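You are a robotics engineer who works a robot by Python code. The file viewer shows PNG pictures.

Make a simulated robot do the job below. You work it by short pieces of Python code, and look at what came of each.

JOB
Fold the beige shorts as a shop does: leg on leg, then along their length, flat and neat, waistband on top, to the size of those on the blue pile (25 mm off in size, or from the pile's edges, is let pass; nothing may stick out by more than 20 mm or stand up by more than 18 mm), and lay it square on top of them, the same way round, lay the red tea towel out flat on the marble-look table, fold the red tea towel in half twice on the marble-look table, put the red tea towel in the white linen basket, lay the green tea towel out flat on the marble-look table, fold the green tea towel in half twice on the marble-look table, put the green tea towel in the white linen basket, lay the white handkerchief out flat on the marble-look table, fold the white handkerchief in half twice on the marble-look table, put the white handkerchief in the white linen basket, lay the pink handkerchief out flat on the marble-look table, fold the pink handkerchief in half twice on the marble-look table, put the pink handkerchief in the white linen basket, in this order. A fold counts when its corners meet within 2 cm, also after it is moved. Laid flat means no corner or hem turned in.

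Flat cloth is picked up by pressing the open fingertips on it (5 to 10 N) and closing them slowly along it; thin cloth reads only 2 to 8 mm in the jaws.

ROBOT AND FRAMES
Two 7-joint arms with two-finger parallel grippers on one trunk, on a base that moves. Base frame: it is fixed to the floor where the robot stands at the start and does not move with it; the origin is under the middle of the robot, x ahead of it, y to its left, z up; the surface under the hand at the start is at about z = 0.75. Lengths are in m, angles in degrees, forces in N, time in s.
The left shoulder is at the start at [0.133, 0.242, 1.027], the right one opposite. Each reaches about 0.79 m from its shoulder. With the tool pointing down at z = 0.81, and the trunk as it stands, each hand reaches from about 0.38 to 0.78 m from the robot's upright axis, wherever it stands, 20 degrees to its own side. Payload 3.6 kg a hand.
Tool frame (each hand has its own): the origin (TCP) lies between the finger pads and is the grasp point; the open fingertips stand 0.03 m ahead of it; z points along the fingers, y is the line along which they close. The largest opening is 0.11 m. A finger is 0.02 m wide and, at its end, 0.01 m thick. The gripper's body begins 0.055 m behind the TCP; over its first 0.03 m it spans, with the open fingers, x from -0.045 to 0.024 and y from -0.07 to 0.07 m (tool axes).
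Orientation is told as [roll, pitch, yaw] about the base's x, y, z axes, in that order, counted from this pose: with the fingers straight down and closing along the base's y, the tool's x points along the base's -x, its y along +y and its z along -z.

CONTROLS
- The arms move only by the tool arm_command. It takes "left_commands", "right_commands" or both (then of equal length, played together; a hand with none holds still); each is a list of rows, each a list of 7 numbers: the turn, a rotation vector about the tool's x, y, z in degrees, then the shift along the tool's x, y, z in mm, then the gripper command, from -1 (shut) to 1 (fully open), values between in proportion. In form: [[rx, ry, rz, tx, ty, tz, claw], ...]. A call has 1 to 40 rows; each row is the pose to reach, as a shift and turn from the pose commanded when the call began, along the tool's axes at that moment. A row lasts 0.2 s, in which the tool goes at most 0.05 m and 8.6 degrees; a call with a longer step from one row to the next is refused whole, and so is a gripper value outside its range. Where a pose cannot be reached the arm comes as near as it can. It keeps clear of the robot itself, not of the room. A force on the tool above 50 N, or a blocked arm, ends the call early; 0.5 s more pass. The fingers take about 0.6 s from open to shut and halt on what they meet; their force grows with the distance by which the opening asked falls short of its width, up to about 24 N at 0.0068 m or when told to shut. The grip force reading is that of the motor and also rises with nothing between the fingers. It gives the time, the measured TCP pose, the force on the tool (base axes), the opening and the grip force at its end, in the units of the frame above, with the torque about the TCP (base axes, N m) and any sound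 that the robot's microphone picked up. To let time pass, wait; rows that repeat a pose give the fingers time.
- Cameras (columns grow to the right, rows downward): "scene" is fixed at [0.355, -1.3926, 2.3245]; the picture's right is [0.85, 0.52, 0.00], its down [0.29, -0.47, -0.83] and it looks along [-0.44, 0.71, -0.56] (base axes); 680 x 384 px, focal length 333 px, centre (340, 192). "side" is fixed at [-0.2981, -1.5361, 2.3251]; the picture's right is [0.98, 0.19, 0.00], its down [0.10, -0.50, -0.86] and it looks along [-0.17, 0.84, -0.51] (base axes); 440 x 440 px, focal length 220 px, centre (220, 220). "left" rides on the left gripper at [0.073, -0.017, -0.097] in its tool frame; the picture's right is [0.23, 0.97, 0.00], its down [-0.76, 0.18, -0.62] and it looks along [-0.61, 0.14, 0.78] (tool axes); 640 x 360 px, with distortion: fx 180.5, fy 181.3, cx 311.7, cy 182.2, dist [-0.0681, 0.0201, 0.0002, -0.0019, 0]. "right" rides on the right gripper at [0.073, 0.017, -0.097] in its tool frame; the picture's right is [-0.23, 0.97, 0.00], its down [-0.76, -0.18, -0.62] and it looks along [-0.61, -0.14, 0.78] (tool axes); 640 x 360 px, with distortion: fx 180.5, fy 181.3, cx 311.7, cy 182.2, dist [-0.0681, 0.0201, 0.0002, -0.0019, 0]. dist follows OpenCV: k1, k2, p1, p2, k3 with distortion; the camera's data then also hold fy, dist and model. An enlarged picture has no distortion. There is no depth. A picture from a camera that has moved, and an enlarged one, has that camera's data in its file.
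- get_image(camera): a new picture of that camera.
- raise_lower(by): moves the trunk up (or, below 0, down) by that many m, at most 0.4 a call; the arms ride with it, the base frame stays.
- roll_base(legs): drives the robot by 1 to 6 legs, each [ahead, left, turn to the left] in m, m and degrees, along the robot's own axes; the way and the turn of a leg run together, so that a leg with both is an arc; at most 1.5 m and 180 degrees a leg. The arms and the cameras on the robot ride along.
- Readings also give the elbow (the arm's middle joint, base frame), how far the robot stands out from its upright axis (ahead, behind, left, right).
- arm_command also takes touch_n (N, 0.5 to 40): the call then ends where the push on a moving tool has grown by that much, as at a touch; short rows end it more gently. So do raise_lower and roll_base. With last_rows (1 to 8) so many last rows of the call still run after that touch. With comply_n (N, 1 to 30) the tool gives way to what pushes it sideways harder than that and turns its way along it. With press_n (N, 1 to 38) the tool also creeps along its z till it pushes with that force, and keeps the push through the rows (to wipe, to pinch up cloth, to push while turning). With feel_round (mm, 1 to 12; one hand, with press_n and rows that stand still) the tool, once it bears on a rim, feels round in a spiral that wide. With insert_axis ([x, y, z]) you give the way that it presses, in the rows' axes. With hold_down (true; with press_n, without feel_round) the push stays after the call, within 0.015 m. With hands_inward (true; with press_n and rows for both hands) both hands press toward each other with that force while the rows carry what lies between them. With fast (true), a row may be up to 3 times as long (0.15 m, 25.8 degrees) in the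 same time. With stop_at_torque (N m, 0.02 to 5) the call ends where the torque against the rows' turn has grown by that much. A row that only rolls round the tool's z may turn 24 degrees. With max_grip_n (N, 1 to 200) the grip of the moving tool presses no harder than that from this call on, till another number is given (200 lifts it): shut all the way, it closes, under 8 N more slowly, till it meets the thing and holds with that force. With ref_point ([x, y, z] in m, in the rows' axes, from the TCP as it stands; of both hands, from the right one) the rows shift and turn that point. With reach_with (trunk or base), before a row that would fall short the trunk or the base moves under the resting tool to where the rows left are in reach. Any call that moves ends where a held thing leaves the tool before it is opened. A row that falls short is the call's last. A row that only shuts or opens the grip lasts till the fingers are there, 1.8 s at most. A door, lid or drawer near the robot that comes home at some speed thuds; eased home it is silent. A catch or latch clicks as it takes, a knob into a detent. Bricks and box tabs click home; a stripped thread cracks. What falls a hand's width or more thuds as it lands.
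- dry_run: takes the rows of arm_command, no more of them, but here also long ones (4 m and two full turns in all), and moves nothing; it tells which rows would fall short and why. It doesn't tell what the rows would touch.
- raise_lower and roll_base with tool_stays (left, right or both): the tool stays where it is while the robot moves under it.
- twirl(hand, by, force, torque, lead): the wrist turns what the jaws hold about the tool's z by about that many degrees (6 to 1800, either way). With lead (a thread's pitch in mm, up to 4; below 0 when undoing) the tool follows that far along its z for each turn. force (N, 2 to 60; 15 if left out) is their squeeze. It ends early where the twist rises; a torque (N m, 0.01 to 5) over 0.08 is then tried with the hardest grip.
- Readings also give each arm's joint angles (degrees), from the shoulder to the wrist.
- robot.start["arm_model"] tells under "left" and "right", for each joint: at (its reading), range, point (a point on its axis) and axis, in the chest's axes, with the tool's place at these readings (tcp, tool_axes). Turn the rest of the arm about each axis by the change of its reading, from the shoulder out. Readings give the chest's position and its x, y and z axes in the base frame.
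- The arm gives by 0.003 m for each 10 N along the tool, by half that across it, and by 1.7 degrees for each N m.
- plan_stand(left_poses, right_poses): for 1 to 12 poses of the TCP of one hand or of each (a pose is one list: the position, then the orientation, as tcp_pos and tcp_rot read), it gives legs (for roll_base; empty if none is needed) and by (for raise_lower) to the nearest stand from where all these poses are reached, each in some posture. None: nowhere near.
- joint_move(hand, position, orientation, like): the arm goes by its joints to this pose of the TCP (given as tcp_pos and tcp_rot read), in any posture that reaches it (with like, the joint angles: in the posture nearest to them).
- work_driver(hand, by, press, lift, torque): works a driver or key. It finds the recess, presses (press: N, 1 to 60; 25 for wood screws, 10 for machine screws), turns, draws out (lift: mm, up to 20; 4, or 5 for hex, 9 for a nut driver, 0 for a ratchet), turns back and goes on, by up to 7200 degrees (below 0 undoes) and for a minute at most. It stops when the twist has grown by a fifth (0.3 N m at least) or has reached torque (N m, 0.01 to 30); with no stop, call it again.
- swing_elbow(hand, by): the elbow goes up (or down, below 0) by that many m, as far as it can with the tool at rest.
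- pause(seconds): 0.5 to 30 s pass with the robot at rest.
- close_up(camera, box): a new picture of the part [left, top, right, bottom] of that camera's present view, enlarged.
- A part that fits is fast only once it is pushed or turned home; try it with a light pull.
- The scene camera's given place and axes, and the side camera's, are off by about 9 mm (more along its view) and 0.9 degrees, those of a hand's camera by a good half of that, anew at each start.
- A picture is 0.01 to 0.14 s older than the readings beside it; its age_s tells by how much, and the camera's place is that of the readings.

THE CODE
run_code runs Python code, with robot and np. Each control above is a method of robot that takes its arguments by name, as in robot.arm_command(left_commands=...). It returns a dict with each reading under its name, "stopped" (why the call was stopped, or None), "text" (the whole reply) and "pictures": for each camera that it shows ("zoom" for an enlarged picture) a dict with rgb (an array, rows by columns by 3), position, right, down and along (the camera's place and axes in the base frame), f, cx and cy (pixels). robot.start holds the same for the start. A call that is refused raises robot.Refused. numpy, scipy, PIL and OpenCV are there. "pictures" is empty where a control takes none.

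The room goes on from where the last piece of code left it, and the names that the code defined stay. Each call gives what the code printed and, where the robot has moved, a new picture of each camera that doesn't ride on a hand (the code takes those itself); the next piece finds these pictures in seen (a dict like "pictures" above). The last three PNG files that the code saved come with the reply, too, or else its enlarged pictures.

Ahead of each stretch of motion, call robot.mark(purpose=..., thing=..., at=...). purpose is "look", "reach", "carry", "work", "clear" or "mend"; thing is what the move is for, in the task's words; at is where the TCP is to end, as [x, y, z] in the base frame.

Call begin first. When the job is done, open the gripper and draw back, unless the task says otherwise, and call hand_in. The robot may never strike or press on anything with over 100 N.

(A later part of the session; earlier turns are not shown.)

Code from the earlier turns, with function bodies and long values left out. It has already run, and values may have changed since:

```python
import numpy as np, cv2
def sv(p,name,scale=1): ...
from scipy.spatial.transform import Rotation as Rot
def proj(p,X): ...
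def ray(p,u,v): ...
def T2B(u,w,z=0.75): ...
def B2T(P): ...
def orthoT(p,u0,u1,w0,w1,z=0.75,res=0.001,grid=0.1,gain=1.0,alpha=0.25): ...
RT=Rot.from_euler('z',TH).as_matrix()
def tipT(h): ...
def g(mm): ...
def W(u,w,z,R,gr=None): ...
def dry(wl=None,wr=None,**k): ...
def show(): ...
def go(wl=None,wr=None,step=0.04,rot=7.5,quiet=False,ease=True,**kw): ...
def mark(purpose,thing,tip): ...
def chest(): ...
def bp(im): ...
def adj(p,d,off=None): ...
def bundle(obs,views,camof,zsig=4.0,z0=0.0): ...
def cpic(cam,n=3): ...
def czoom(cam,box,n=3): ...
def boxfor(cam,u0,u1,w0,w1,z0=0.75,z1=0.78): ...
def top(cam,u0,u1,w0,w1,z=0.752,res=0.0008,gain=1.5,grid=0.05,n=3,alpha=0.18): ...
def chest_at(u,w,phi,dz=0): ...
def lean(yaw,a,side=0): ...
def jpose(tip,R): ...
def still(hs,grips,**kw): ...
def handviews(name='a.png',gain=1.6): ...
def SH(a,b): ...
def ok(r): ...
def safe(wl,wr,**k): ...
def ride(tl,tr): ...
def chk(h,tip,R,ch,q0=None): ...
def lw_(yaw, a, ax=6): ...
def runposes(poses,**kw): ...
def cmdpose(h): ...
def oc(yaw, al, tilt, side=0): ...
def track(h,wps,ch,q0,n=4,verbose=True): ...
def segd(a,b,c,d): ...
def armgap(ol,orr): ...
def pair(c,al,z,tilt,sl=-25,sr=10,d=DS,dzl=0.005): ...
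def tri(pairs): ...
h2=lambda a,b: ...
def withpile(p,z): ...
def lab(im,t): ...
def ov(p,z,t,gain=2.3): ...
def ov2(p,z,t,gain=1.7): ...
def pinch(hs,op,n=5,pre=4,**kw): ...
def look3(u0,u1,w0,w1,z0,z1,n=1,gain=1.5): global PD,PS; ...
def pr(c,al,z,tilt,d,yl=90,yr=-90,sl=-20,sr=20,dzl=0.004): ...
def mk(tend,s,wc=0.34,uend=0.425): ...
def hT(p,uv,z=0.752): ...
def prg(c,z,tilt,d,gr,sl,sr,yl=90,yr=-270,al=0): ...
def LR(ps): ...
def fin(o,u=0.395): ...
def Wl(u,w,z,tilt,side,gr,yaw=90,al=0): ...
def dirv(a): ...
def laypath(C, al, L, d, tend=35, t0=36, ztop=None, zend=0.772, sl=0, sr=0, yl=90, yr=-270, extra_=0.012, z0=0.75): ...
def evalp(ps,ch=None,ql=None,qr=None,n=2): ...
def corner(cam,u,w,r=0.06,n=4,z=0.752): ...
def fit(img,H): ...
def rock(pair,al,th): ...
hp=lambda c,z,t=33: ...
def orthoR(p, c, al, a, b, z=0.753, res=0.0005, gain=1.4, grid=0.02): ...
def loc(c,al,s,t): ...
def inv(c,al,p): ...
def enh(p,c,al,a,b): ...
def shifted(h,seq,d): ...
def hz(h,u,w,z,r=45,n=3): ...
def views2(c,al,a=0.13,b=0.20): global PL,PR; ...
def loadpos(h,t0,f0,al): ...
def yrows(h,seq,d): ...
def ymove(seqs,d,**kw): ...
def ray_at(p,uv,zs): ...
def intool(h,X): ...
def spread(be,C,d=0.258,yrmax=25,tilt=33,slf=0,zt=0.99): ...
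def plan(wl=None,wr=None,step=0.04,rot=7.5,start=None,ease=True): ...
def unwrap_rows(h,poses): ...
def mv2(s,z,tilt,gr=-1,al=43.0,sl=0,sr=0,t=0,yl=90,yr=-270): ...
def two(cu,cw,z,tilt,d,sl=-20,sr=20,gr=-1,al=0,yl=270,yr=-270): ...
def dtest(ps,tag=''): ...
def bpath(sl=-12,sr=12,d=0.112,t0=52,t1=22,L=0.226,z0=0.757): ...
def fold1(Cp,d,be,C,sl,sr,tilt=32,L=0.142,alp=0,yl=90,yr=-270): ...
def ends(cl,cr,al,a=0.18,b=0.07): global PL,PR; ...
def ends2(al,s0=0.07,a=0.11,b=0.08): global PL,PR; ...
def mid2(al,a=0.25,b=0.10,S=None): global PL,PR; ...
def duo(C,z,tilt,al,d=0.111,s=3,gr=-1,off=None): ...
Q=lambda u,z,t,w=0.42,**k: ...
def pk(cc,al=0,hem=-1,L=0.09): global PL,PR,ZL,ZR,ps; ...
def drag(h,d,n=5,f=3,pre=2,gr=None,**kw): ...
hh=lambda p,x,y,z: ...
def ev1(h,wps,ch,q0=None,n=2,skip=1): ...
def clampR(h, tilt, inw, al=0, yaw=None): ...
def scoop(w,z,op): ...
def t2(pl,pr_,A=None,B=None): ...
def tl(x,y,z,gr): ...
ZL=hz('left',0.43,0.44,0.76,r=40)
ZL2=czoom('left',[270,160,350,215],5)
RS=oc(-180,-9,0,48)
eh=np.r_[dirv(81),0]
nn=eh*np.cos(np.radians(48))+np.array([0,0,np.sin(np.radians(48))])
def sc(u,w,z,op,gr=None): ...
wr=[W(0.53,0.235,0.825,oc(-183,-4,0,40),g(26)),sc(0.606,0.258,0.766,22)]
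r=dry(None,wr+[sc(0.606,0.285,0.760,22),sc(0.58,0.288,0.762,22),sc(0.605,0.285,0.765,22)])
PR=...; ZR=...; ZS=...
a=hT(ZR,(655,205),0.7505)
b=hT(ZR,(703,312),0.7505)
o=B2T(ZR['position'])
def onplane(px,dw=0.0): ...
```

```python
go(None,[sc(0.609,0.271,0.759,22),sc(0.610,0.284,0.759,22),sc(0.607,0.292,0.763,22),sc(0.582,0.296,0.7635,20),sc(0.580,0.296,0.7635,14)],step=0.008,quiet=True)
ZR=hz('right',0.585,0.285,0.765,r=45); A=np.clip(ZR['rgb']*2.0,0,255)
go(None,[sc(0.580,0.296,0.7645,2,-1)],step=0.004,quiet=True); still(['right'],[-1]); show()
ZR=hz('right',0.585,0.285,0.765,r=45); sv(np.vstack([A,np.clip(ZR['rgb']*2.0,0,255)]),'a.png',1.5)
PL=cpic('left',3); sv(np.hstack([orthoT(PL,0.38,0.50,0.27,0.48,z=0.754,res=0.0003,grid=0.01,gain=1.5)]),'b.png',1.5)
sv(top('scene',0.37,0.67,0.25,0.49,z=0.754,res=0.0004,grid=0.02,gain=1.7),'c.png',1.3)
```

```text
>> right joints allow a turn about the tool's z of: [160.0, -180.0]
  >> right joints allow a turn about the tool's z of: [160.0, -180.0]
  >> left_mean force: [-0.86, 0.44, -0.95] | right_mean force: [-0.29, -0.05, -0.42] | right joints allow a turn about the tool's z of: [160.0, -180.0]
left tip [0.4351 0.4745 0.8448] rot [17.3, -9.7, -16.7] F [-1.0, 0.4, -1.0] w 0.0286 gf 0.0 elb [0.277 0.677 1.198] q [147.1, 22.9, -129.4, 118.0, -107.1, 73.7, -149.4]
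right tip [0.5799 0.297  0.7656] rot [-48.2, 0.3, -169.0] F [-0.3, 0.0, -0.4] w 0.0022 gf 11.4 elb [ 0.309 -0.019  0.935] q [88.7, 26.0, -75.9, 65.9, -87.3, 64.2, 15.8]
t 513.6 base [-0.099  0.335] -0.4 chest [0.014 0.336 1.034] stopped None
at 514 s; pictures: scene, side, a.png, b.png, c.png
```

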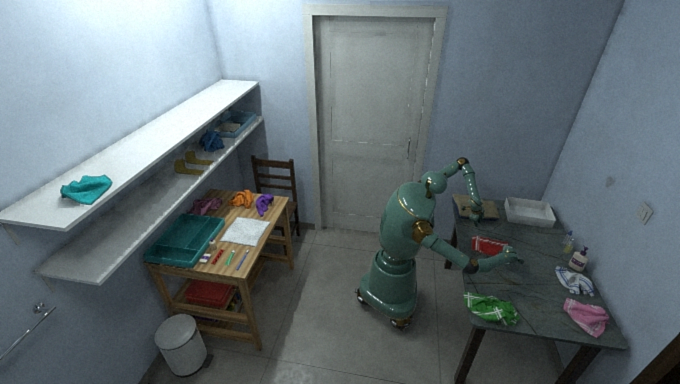

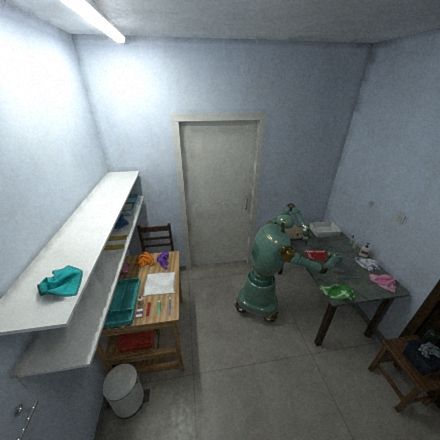

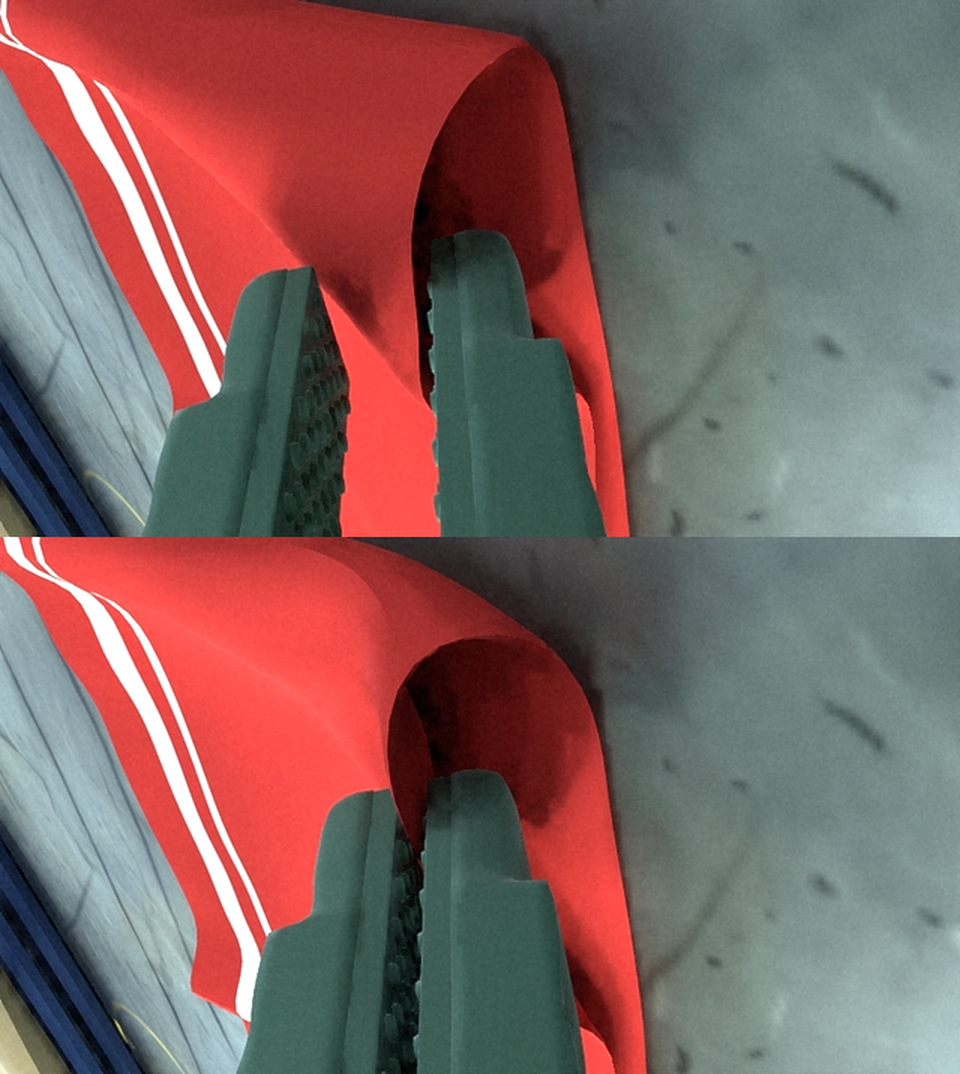

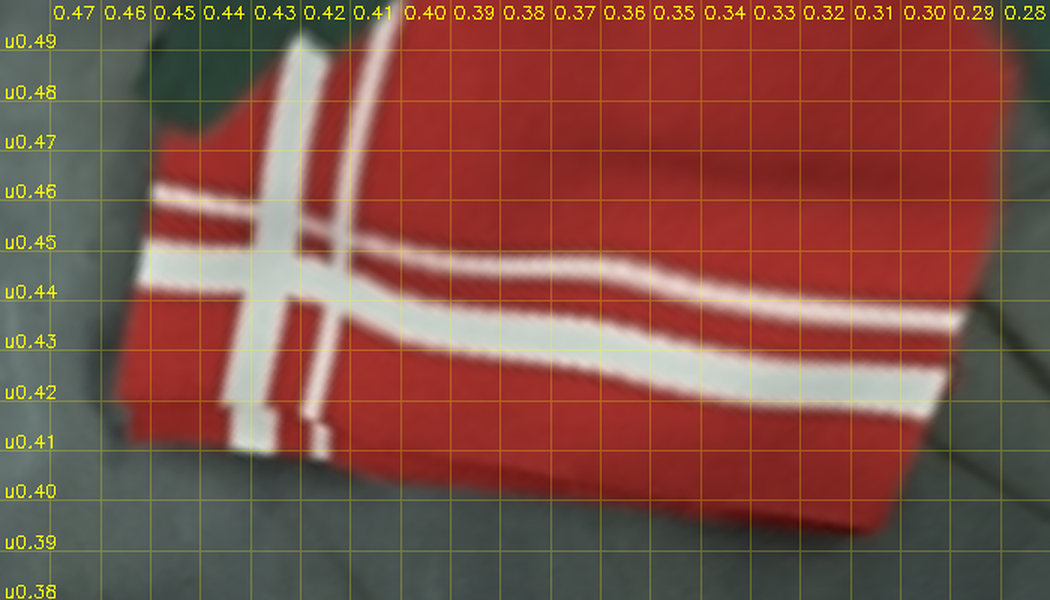

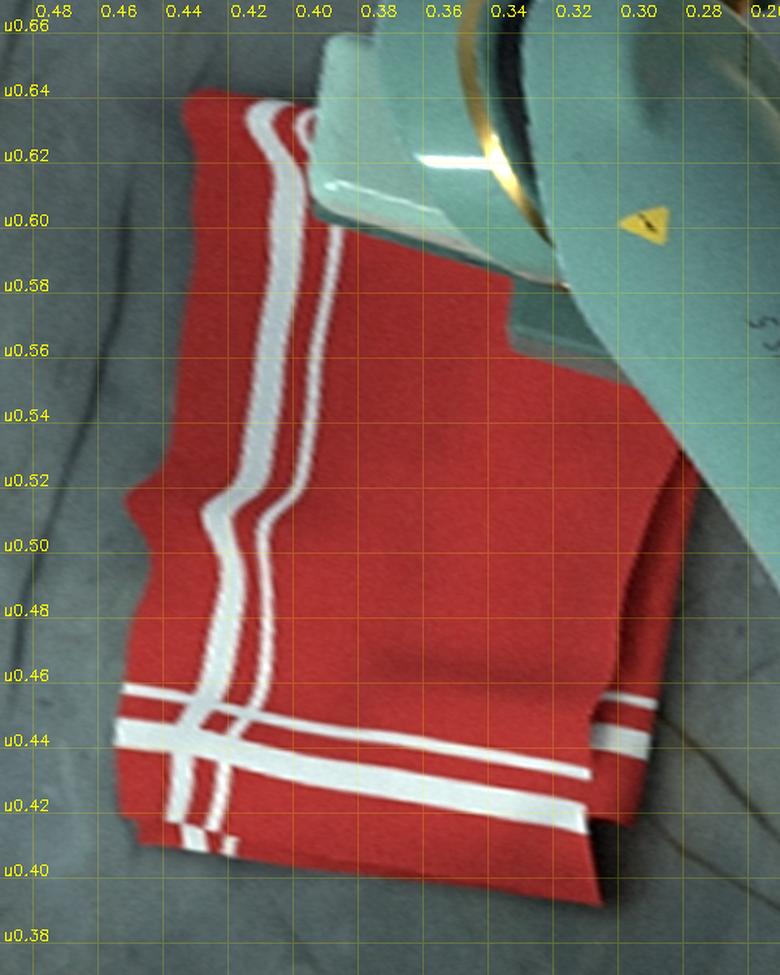

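```python
go(None,[sc(0.600,0.292,0.7645,2,-1)],step=0.005)
def chk():
    global PL,ZL,ZS
    PL=cpic('left',3); sv(np.hstack([orthoT(PL,0.38,0.50,0.27,0.48,z=0.754,res=0.0003,grid=0.01,gain=1.5)]),'b.png',1.5)
    sv(top('scene',0.37,0.67,0.25,0.49,z=0.754,res=0.0004,grid=0.02,gain=1.7),'c.png',1.3)
    ZL=hz('left',0.43,0.44,0.76,r=35); sv(np.clip(ZL['rgb']*1.8,0,255),'a.png',2)
chk()
```

```text
>> right joints allow a turn about the tool's z of: [160.0, -180.0]
left tip [0.4351 0.4745 0.8448] rot [17.3, -9.7, -16.7] F [-0.9, 0.4, -1.0] w 0.0286 gf 0.1 elb [0.277 0.677 1.198] q [147.1, 22.9, -129.4, 118.0, -107.1, 73.7, -149.4]
right tip [0.6001 0.2929 0.7642] rot [-47.9, -0.3, -169.0] F [-0.5, 0.2, -0.5] w 0.0022 gf 11.3 elb [0.318 0.001 0.94 ] q [90.0, 22.1, -75.7, 56.3, -85.5, 68.1, 9.3]
t 515.3 base [-0.099  0.335] -0.4 chest [0.014 0.336 1.034] stopped None
at 515 s; pictures: scene, side, b.png, c.png, a.png
```

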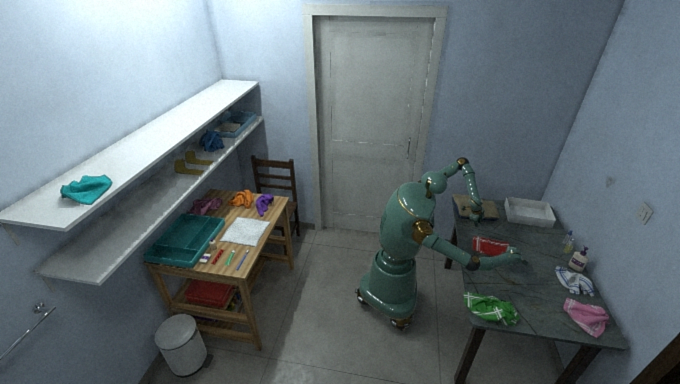

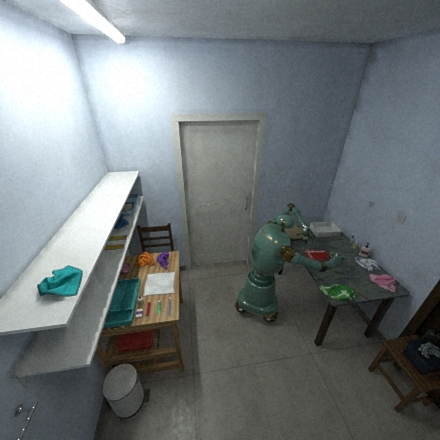

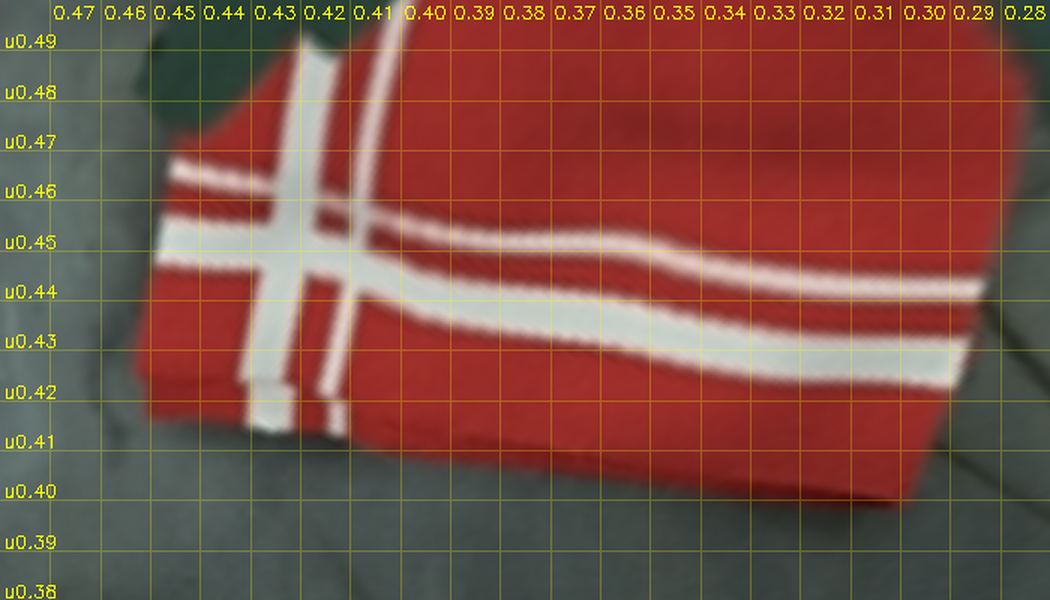

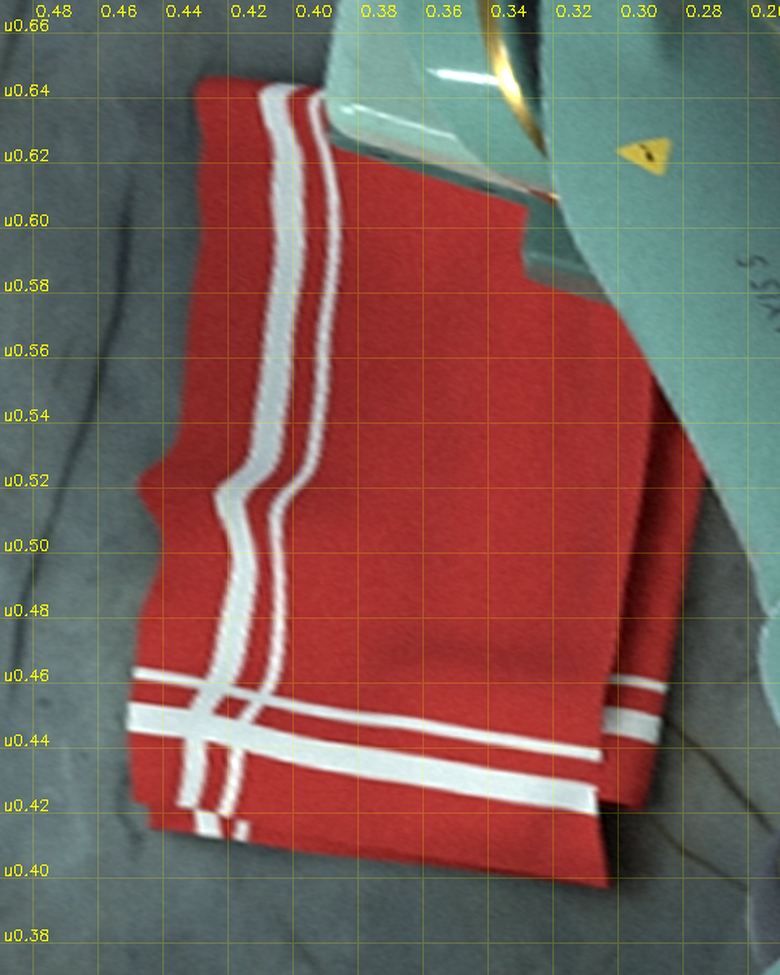

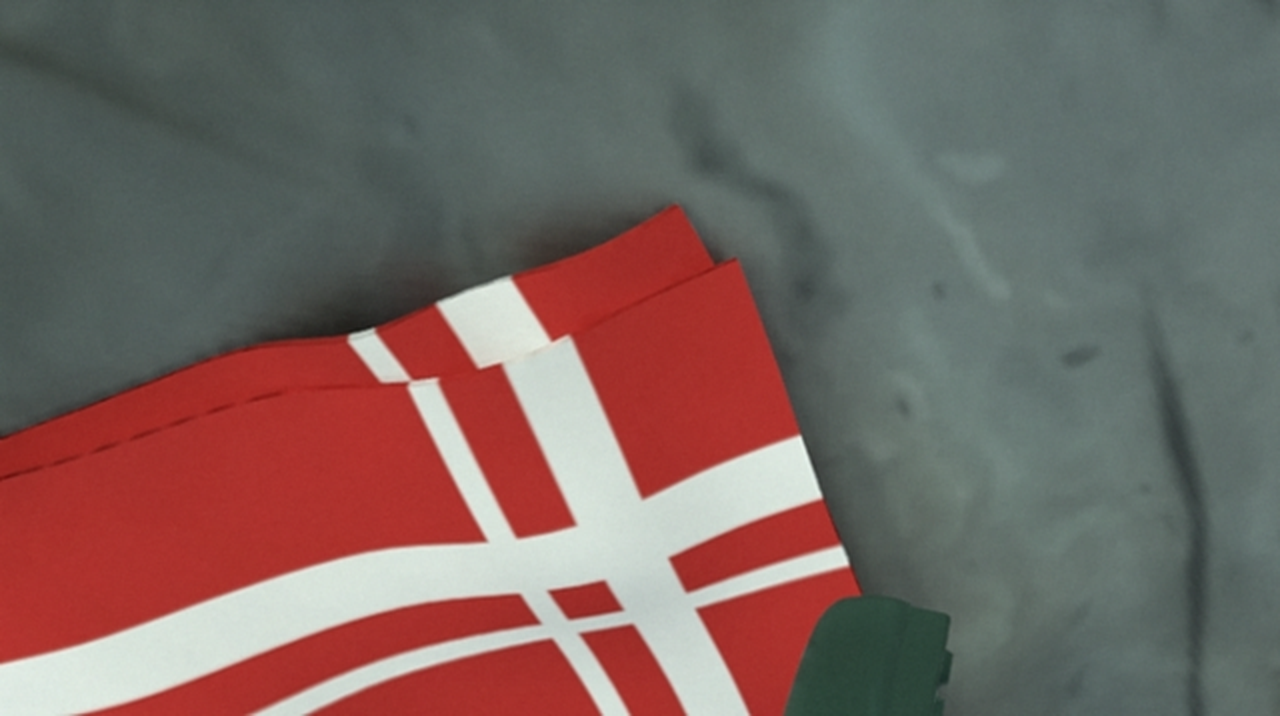

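```python
def Ry_(a): return RT@Rot.from_euler('y',a,degrees=True).as_matrix()@RT.T
def Rx_(a): return RT@Rot.from_euler('x',a,degrees=True).as_matrix()@RT.T
def Rz_(a): return Rot.from_euler('z',a,degrees=True).as_matrix()
def SR(rho,side,dip=0): return Rx_(-dip)@Ry_(rho)@oc(-180,0,0,side)
def SL(rho,side,dip=0): return Rx_(dip)@Ry_(rho)@oc(180,0,0,-side)
print(np.round(B2T(SR(90,105,15)[:,2]),2),np.round(B2T(SR(90,105,15)[:,0]),2),np.round(B2T(SL(90,105,15)[:,2]),2))
slide=[sc(0.52,0.311,0.768,13),sc(0.45,0.323,0.770,13),sc(0.412,0.326,0.770,13)]
lift=[W(0.45,0.325,0.85,SR(25,60,0),-1),W(0.53,0.31,0.96,SR(60,82,10),-1),W(0.56,0.29,1.07,SR(85,100,18),-1),W(0.51,0.275,1.18,SR(90,105,18),-1),W(0.47,0.27,1.265,SR(90,105,18),-1)]
r=dry(None,slide+lift)
o=ev1('right',slide+lift,chest())
```

```text
[ 0.26  0.93 -0.25] [ 0.   -0.26 -0.97] [ 0.26 -0.93 -0.25]
dry 25 rows: every row is in reach
   right e0.000/0 marg [42, 52, 67, 31, 53, 83, 34] last q [128, 39, -60, 83, -75, 74, 138] elb [ 0.27 -0.08  1.13]
at 515 s; pictures: scene, side
```

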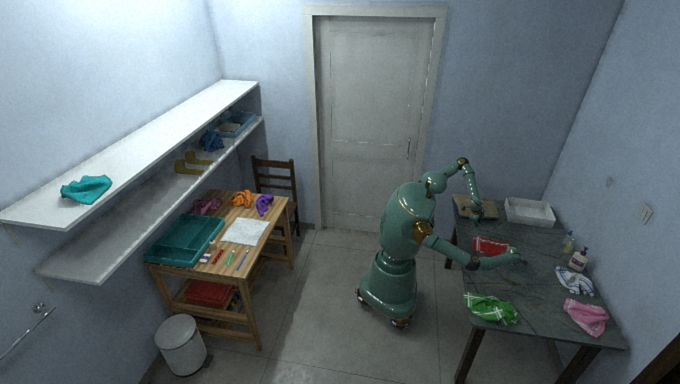

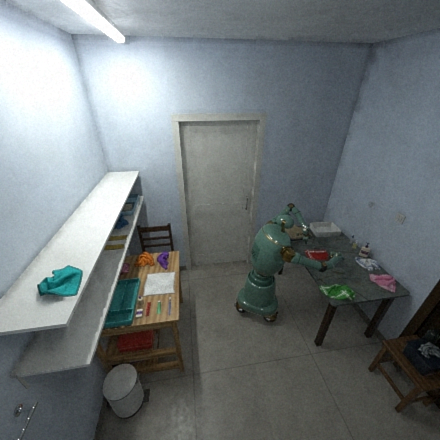

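```python
def SL(rho,side,dip=0): return Rx_(dip)@Ry_(rho)@oc(0,0,0,-side)
def HP(u,z,rho,side,dip=0,wc=0.335,d=0.125,gr=-1): return (W(u,wc+d/2,z,SL(rho,side,dip),gr),W(u,wc-d/2,z,SR(rho,side,dip),gr))
qr=o[-1][0]; ql=np.array(qr); ql[6]-=180
seqA=[HP(0.47,1.265,90,105,18),HP(0.36,1.22,90,100,15),HP(0.275,1.14,90,95,10),HP(0.275,1.05,90,95,10),HP(0.36,1.0,100,100,8),HP(0.50,0.975,105,105,8),HP(0.60,0.965,100,108,8)]
seqB=[HP(0.70,0.965,95,110,8),HP(0.60,0.955,70,100,5),HP(0.52,0.90,40,80,0),HP(0.46,0.83,15,62,0),HP(0.44,0.775,0,50,0)]
for bu in(-0.16,-0.10,-0.05,0.0):
    ch=chest_at(bu,0.335,0)
    print('base',bu)
    for h,k,q in(('left',0,ql),('right',1,qr)):
        o1=track(h,[seqA[0][k]],ch,q,n=3,verbose=False)
        o2=ev1(h,[s[k] for s in seqA],ch,o1[-1][0]); o3=ev1(h,[s[k] for s in seqB],ch,o2[-1][0])
```

```text
base -0.16
   left e0.000/0 marg [41, 49, 85, 11, 89, 85, 94] last q [94, 26, -60, 54, -63, 62, -78] elb [0.26 0.69 0.97]
   left e0.029/7 marg [67, 29, 80, 9, 71, 62, 1] last q [80, 37, -67, 86, -93, 72, -166] elb [0.21 0.74 0.91]
   right e0.000/0 marg [41, 49, 85, 11, 89, 85, 24] last q [94, 26, -60, 54, -63, 62, 102] elb [ 0.26 -0.02  0.97]
   right e0.029/7 marg [67, 29, 78, 9, 73, 67, 94] last q [81, 38, -69, 86, -91, 70, 14] elb [ 0.21 -0.08  0.92]
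base -0.1
   left e0.007/2 marg [42, 60, 87, 1, 89, 90, 109] last q [88, 37, -59, 79, -66, 51, -63] elb [0.29 0.74 0.95]
   left e0.000/0 marg [72, 38, 87, 30, 64, 80, 12] last q [71, 43, -60, 102, -100, 70, -156] elb [0.24 0.77 0.89]
   right e0.007/2 marg [42, 57, 87, 1, 88, 90, 15] last q [83, 34, -51, 79, -75, 56, 119] elb [ 0.29 -0.06  0.93]
   right e0.000/0 marg [74, 37, 88, 30, 63, 78, 86] last q [71, 43, -59, 102, -101, 71, 24] elb [ 0.24 -0.1   0.89]
base -0.05
   left e0.032/8 marg [41, 63, 89, 1, 83, 93, 122] last q [77, 40, -48, 94, -80, 51, -50] elb [0.31 0.76 0.91]
   left e0.000/0 marg [84, 49, 91, 29, 58, 84, 19] last q [64, 47, -56, 115, -106, 69, -149] elb [0.26 0.79 0.88]
   right e0.032/8 marg [35, 54, 77, 1, 64, 93, 13] last q [68, 31, -30, 94, -99, 66, 130] elb [ 0.31 -0.05  0.87]
   right e0.000/0 marg [89, 43, 102, 29, 50, 76, 66] last q [57, 43, -45, 115, -114, 79, 28] elb [ 0.25 -0.1   0.85]
base 0.0
   left e0.059/15 marg [39, 48, 91, 1, 49, 78, 126] last q [57, 25, -16, 108, -114, 78, -46] elb [0.33 0.7  0.82]
   left e0.000/0 marg [101, 41, 111, 18, 42, 73, 23] last q [45, 42, -36, 126, -122, 85, -149] elb [0.26 0.77 0.82]
   right e0.059/15 marg [14, 53, 62, 1, 55, 90, 10] last q [59, 30, -22, 108, -108, 71, 137] elb [ 0.33 -0.05  0.84]
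   right e0.000/0 marg [99, 45, 107, 18, 45, 77, 55] last q [47, 44, -40, 126, -119, 80, 33] elb [ 0.27 -0.11  0.83]
at 515 s; pictures: none, as the robot has not moved
```

```python
mark('mend','red tea towel, second fold',(0.412,0.326,0.771))
t=tipT('right')
go(None,[sc(0.598,0.294,0.7645,13)],step=0.01,quiet=True)
go(None,slide,step=0.02)
ZR=hz('right',0.42,0.315,0.77,r=50); sv(np.clip(ZR['rgb']*2.0,0,255),'a.png',2)
PL=cpic('left',3); sv(np.clip(PL['rgb']*1.6,0,255),'b.png',1.5)
ZL=hz('left',0.42,0.33,0.77,r=35); sv(np.clip(ZL['rgb']*1.8,0,255),'c.png',2)
```

```text
>> right joints allow a turn about the tool's z of: [160.0, -180.0]
  >> right joints allow a turn about the tool's z of: [150.0, -240.0]
left tip [0.435  0.4745 0.8449] rot [17.3, -9.7, -16.7] F [-0.8, 0.4, -0.9] w 0.0286 gf 0.0 elb [0.277 0.677 1.198] q [147.0, 22.9, -129.5, 117.9, -107.1, 73.7, -149.4]
right tip [0.4124 0.3303 0.7747] rot [-47.9, 0.2, -169.0] F [-0.1, 0.3, -0.6] w 0.0133 gf 0.0 elb [ 0.264 -0.093  0.934] q [85.7, 41.7, -82.5, 113.8, -110.6, 49.8, 61.7]
t 518.9 base [-0.099  0.335] -0.4 chest [0.014 0.336 1.034] stopped None
at 519 s; pictures: scene, side, a.png, b.png, c.png
```

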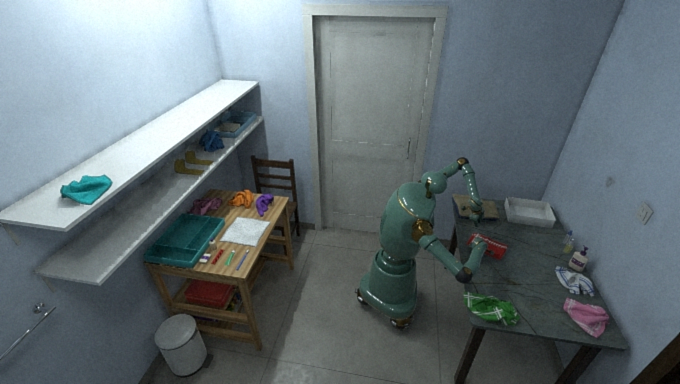

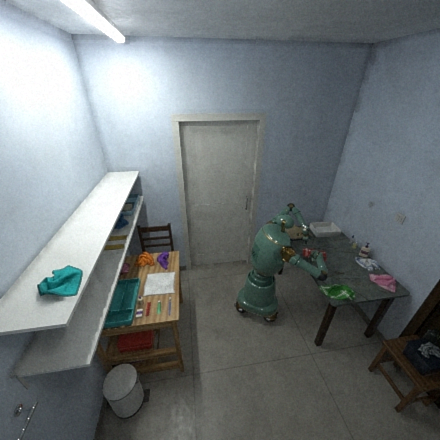

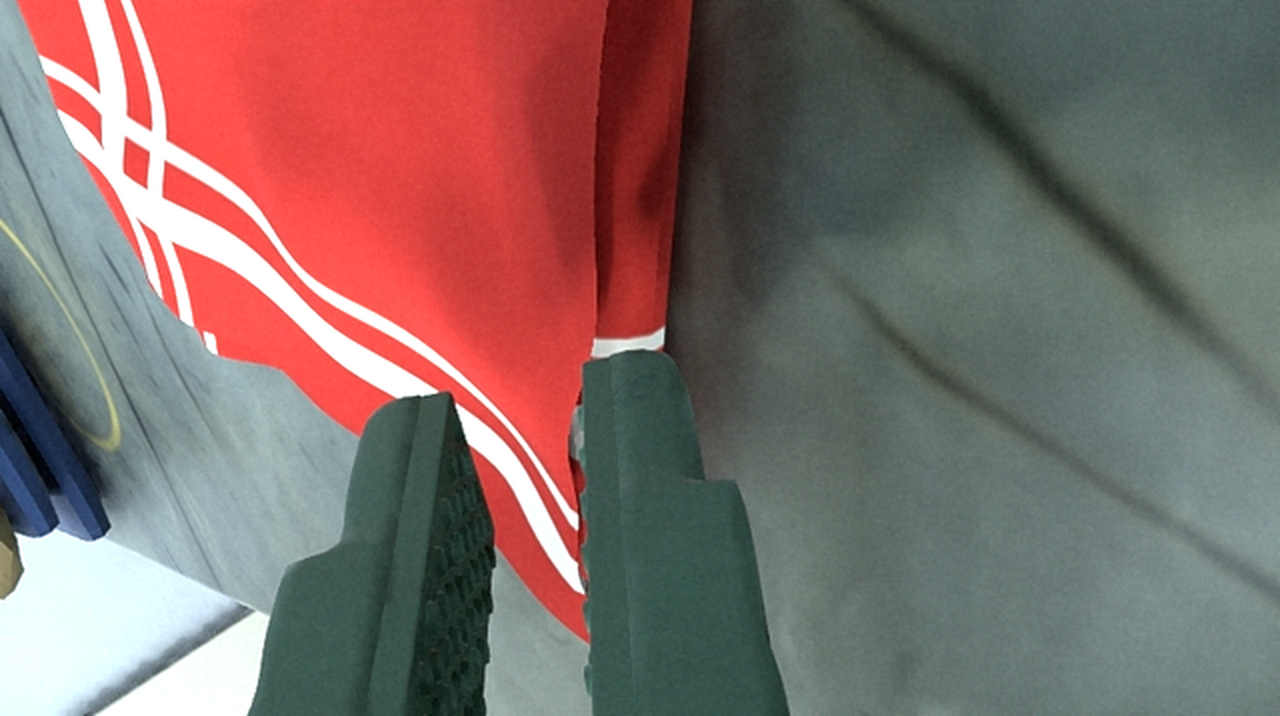

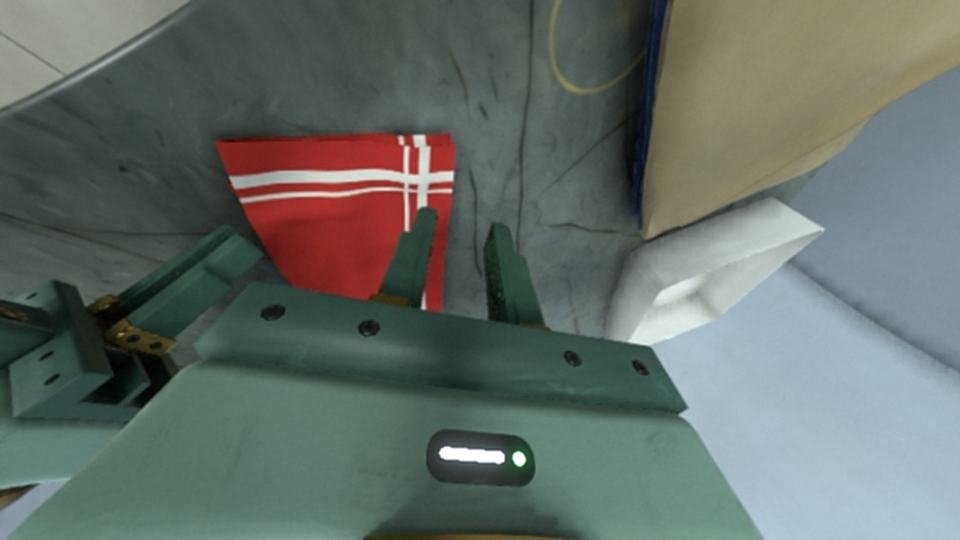

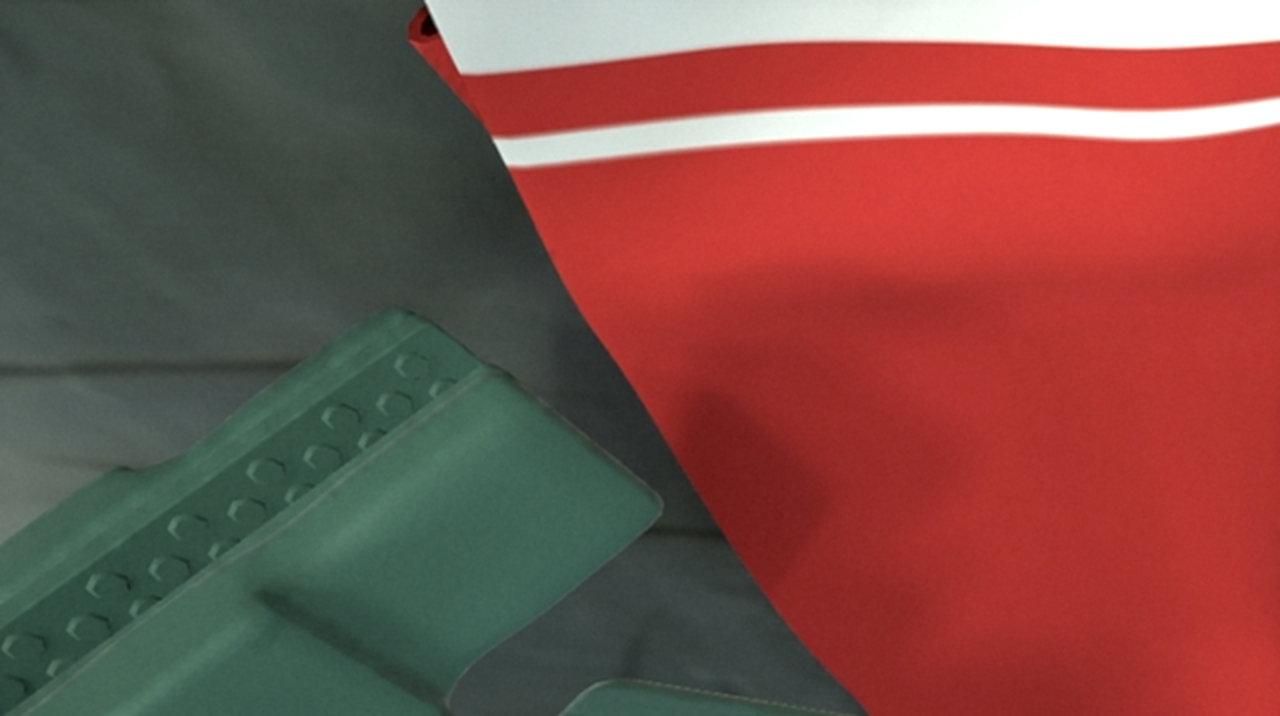

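```python
PL=cpic('left',3); PR=cpic('right',3)
sv(orthoT(PL,0.35,0.50,0.30,0.52,z=0.757,res=0.0003,grid=0.01,gain=1.5),'b.png',1.5)
sv(np.hstack([top('scene',0.34,0.68,0.24,0.53,z=0.754,res=0.0005,grid=0.02,gain=1.7),top('side',0.34,0.68,0.24,0.53,z=0.754,res=0.0005,grid=0.02,gain=1.7)]),'c.png',1.2)
ZL=czoom('left',[125,70,215,135],4); sv(np.clip(ZL['rgb']*1.8,0,255),'a.png',2); print(B2T(PL['position']),B2T(PR['position']))
```

```text
[0.32440866 0.48660236 0.94984643] [0.4670773  0.21363972 0.84618161]
at 519 s; pictures: b.png, c.png, a.png
```

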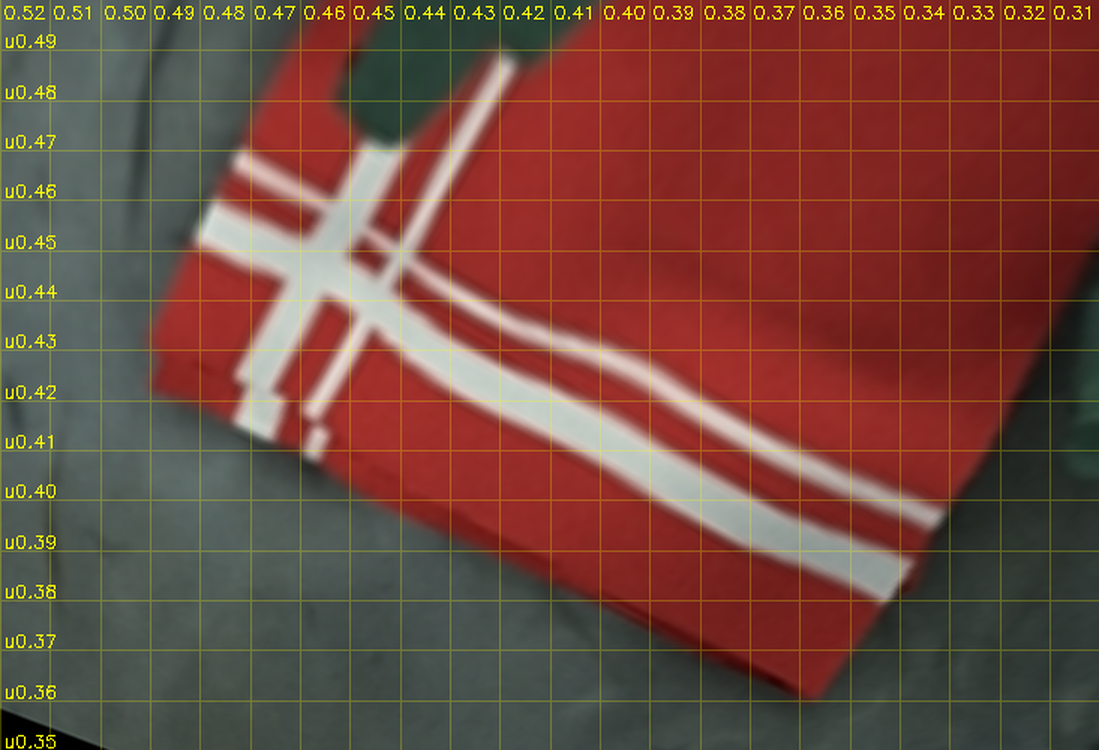

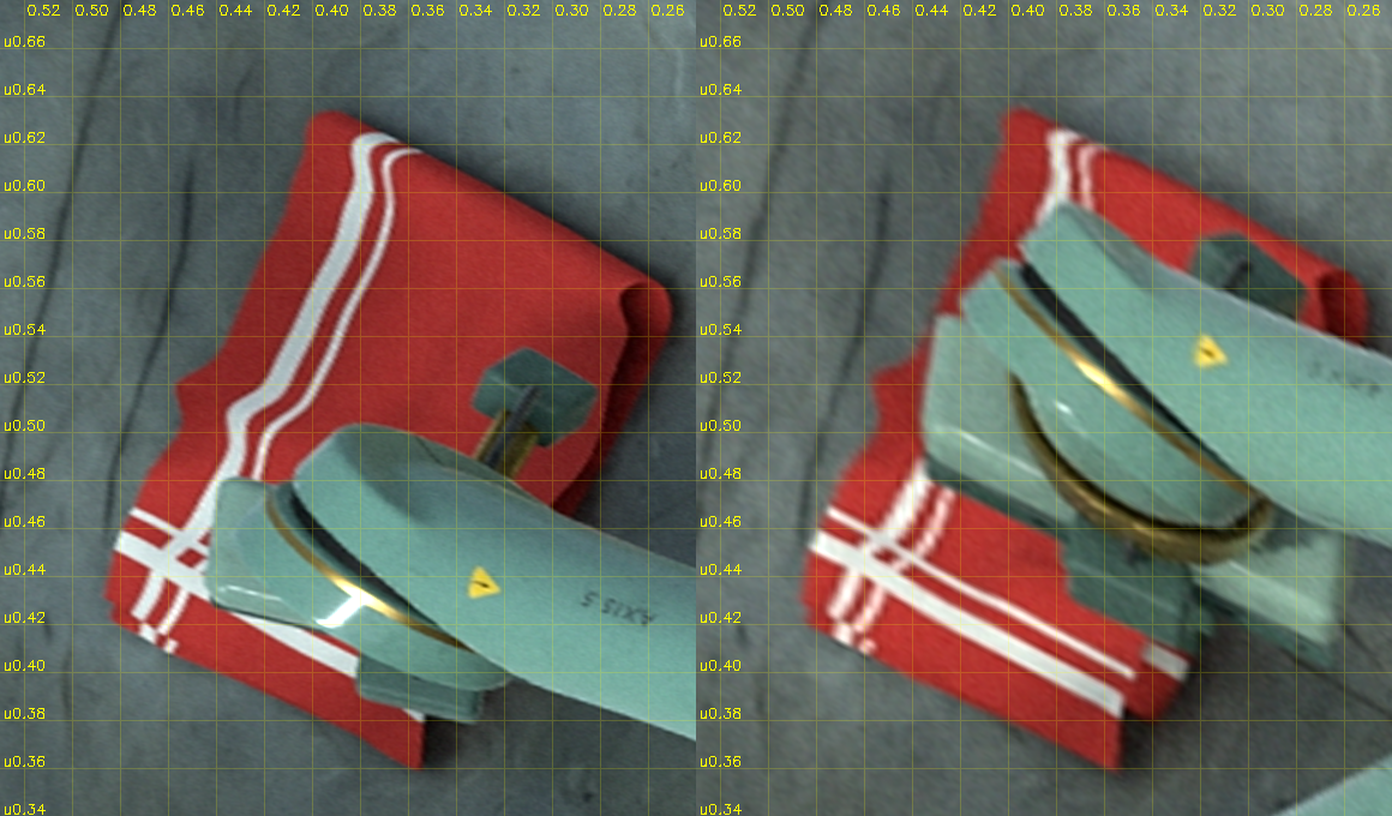

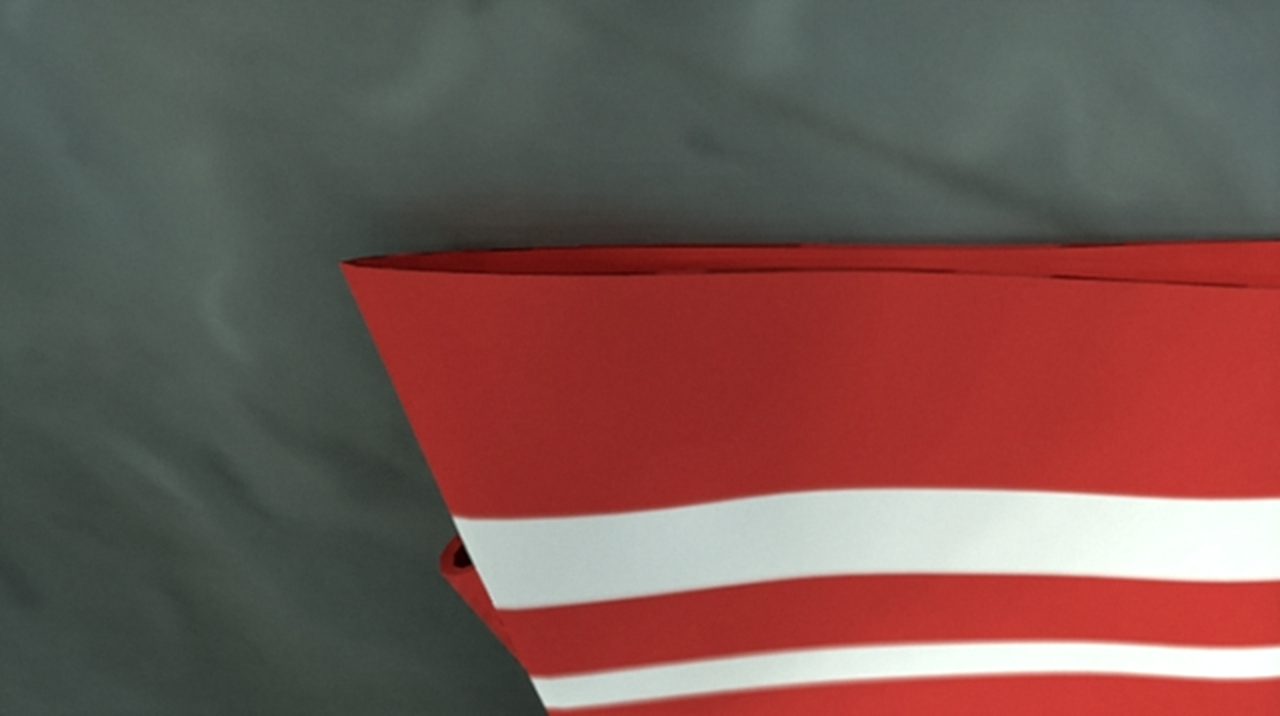

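```python
ZS=czoom('scene',boxfor('scene',0.34,0.44,0.31,0.40,0.75,0.78),6); ZD=czoom('side',boxfor('side',0.34,0.44,0.31,0.40,0.75,0.78),6)
sv(np.clip(ZS['rgb']*2,0,255),'a.png',2); sv(np.clip(ZD['rgb']*2,0,255),'b.png',2)
def fromortho(p,u,w,z): return (p,proj(p,T2B(u,w,z)))
PSS=czoom('scene',boxfor('scene',0.34,0.68,0.24,0.53),3)
print('end',tri([(ZL,h2(342,262)),fromortho(PSS,0.3592,0.3545,0.754)]),tri([(ZL,h2(342,262)),fromortho(ZD,0.3590,0.3535,0.754)]))
print('wide near',tri([(ZL,h2(454,517)),fromortho(ZD,0.381,0.353,0.754)]),'wide far',tri([(ZL,h2(496,608)),fromortho(ZD,0.390,0.351,0.754)]),'thin',tri([(ZL,h2(540,693)),fromortho(ZD,0.399,0.348,0.754)]))
print('lower end',tri([(ZL,h2(443,565)),fromortho(ZD,0.380,0.340,0.754)]))
```

```text
end (array([0.3602, 0.3551, 0.7536]), array([0.8, 0.8])) (array([0.3605, 0.3547, 0.7529]), array([0.6, 0.6]))
wide near (array([0.3777, 0.3464, 0.7604]), array([1.3, 1.3])) wide far (array([0.3851, 0.3424, 0.7623]), array([1.2, 1.2])) thin (array([0.393 , 0.3381, 0.7635]), array([1.1, 1.1]))
lower end (array([0.3811, 0.3384, 0.756 ]), array([2.1, 2.1]))
at 519 s; pictures: a.png, b.png
```

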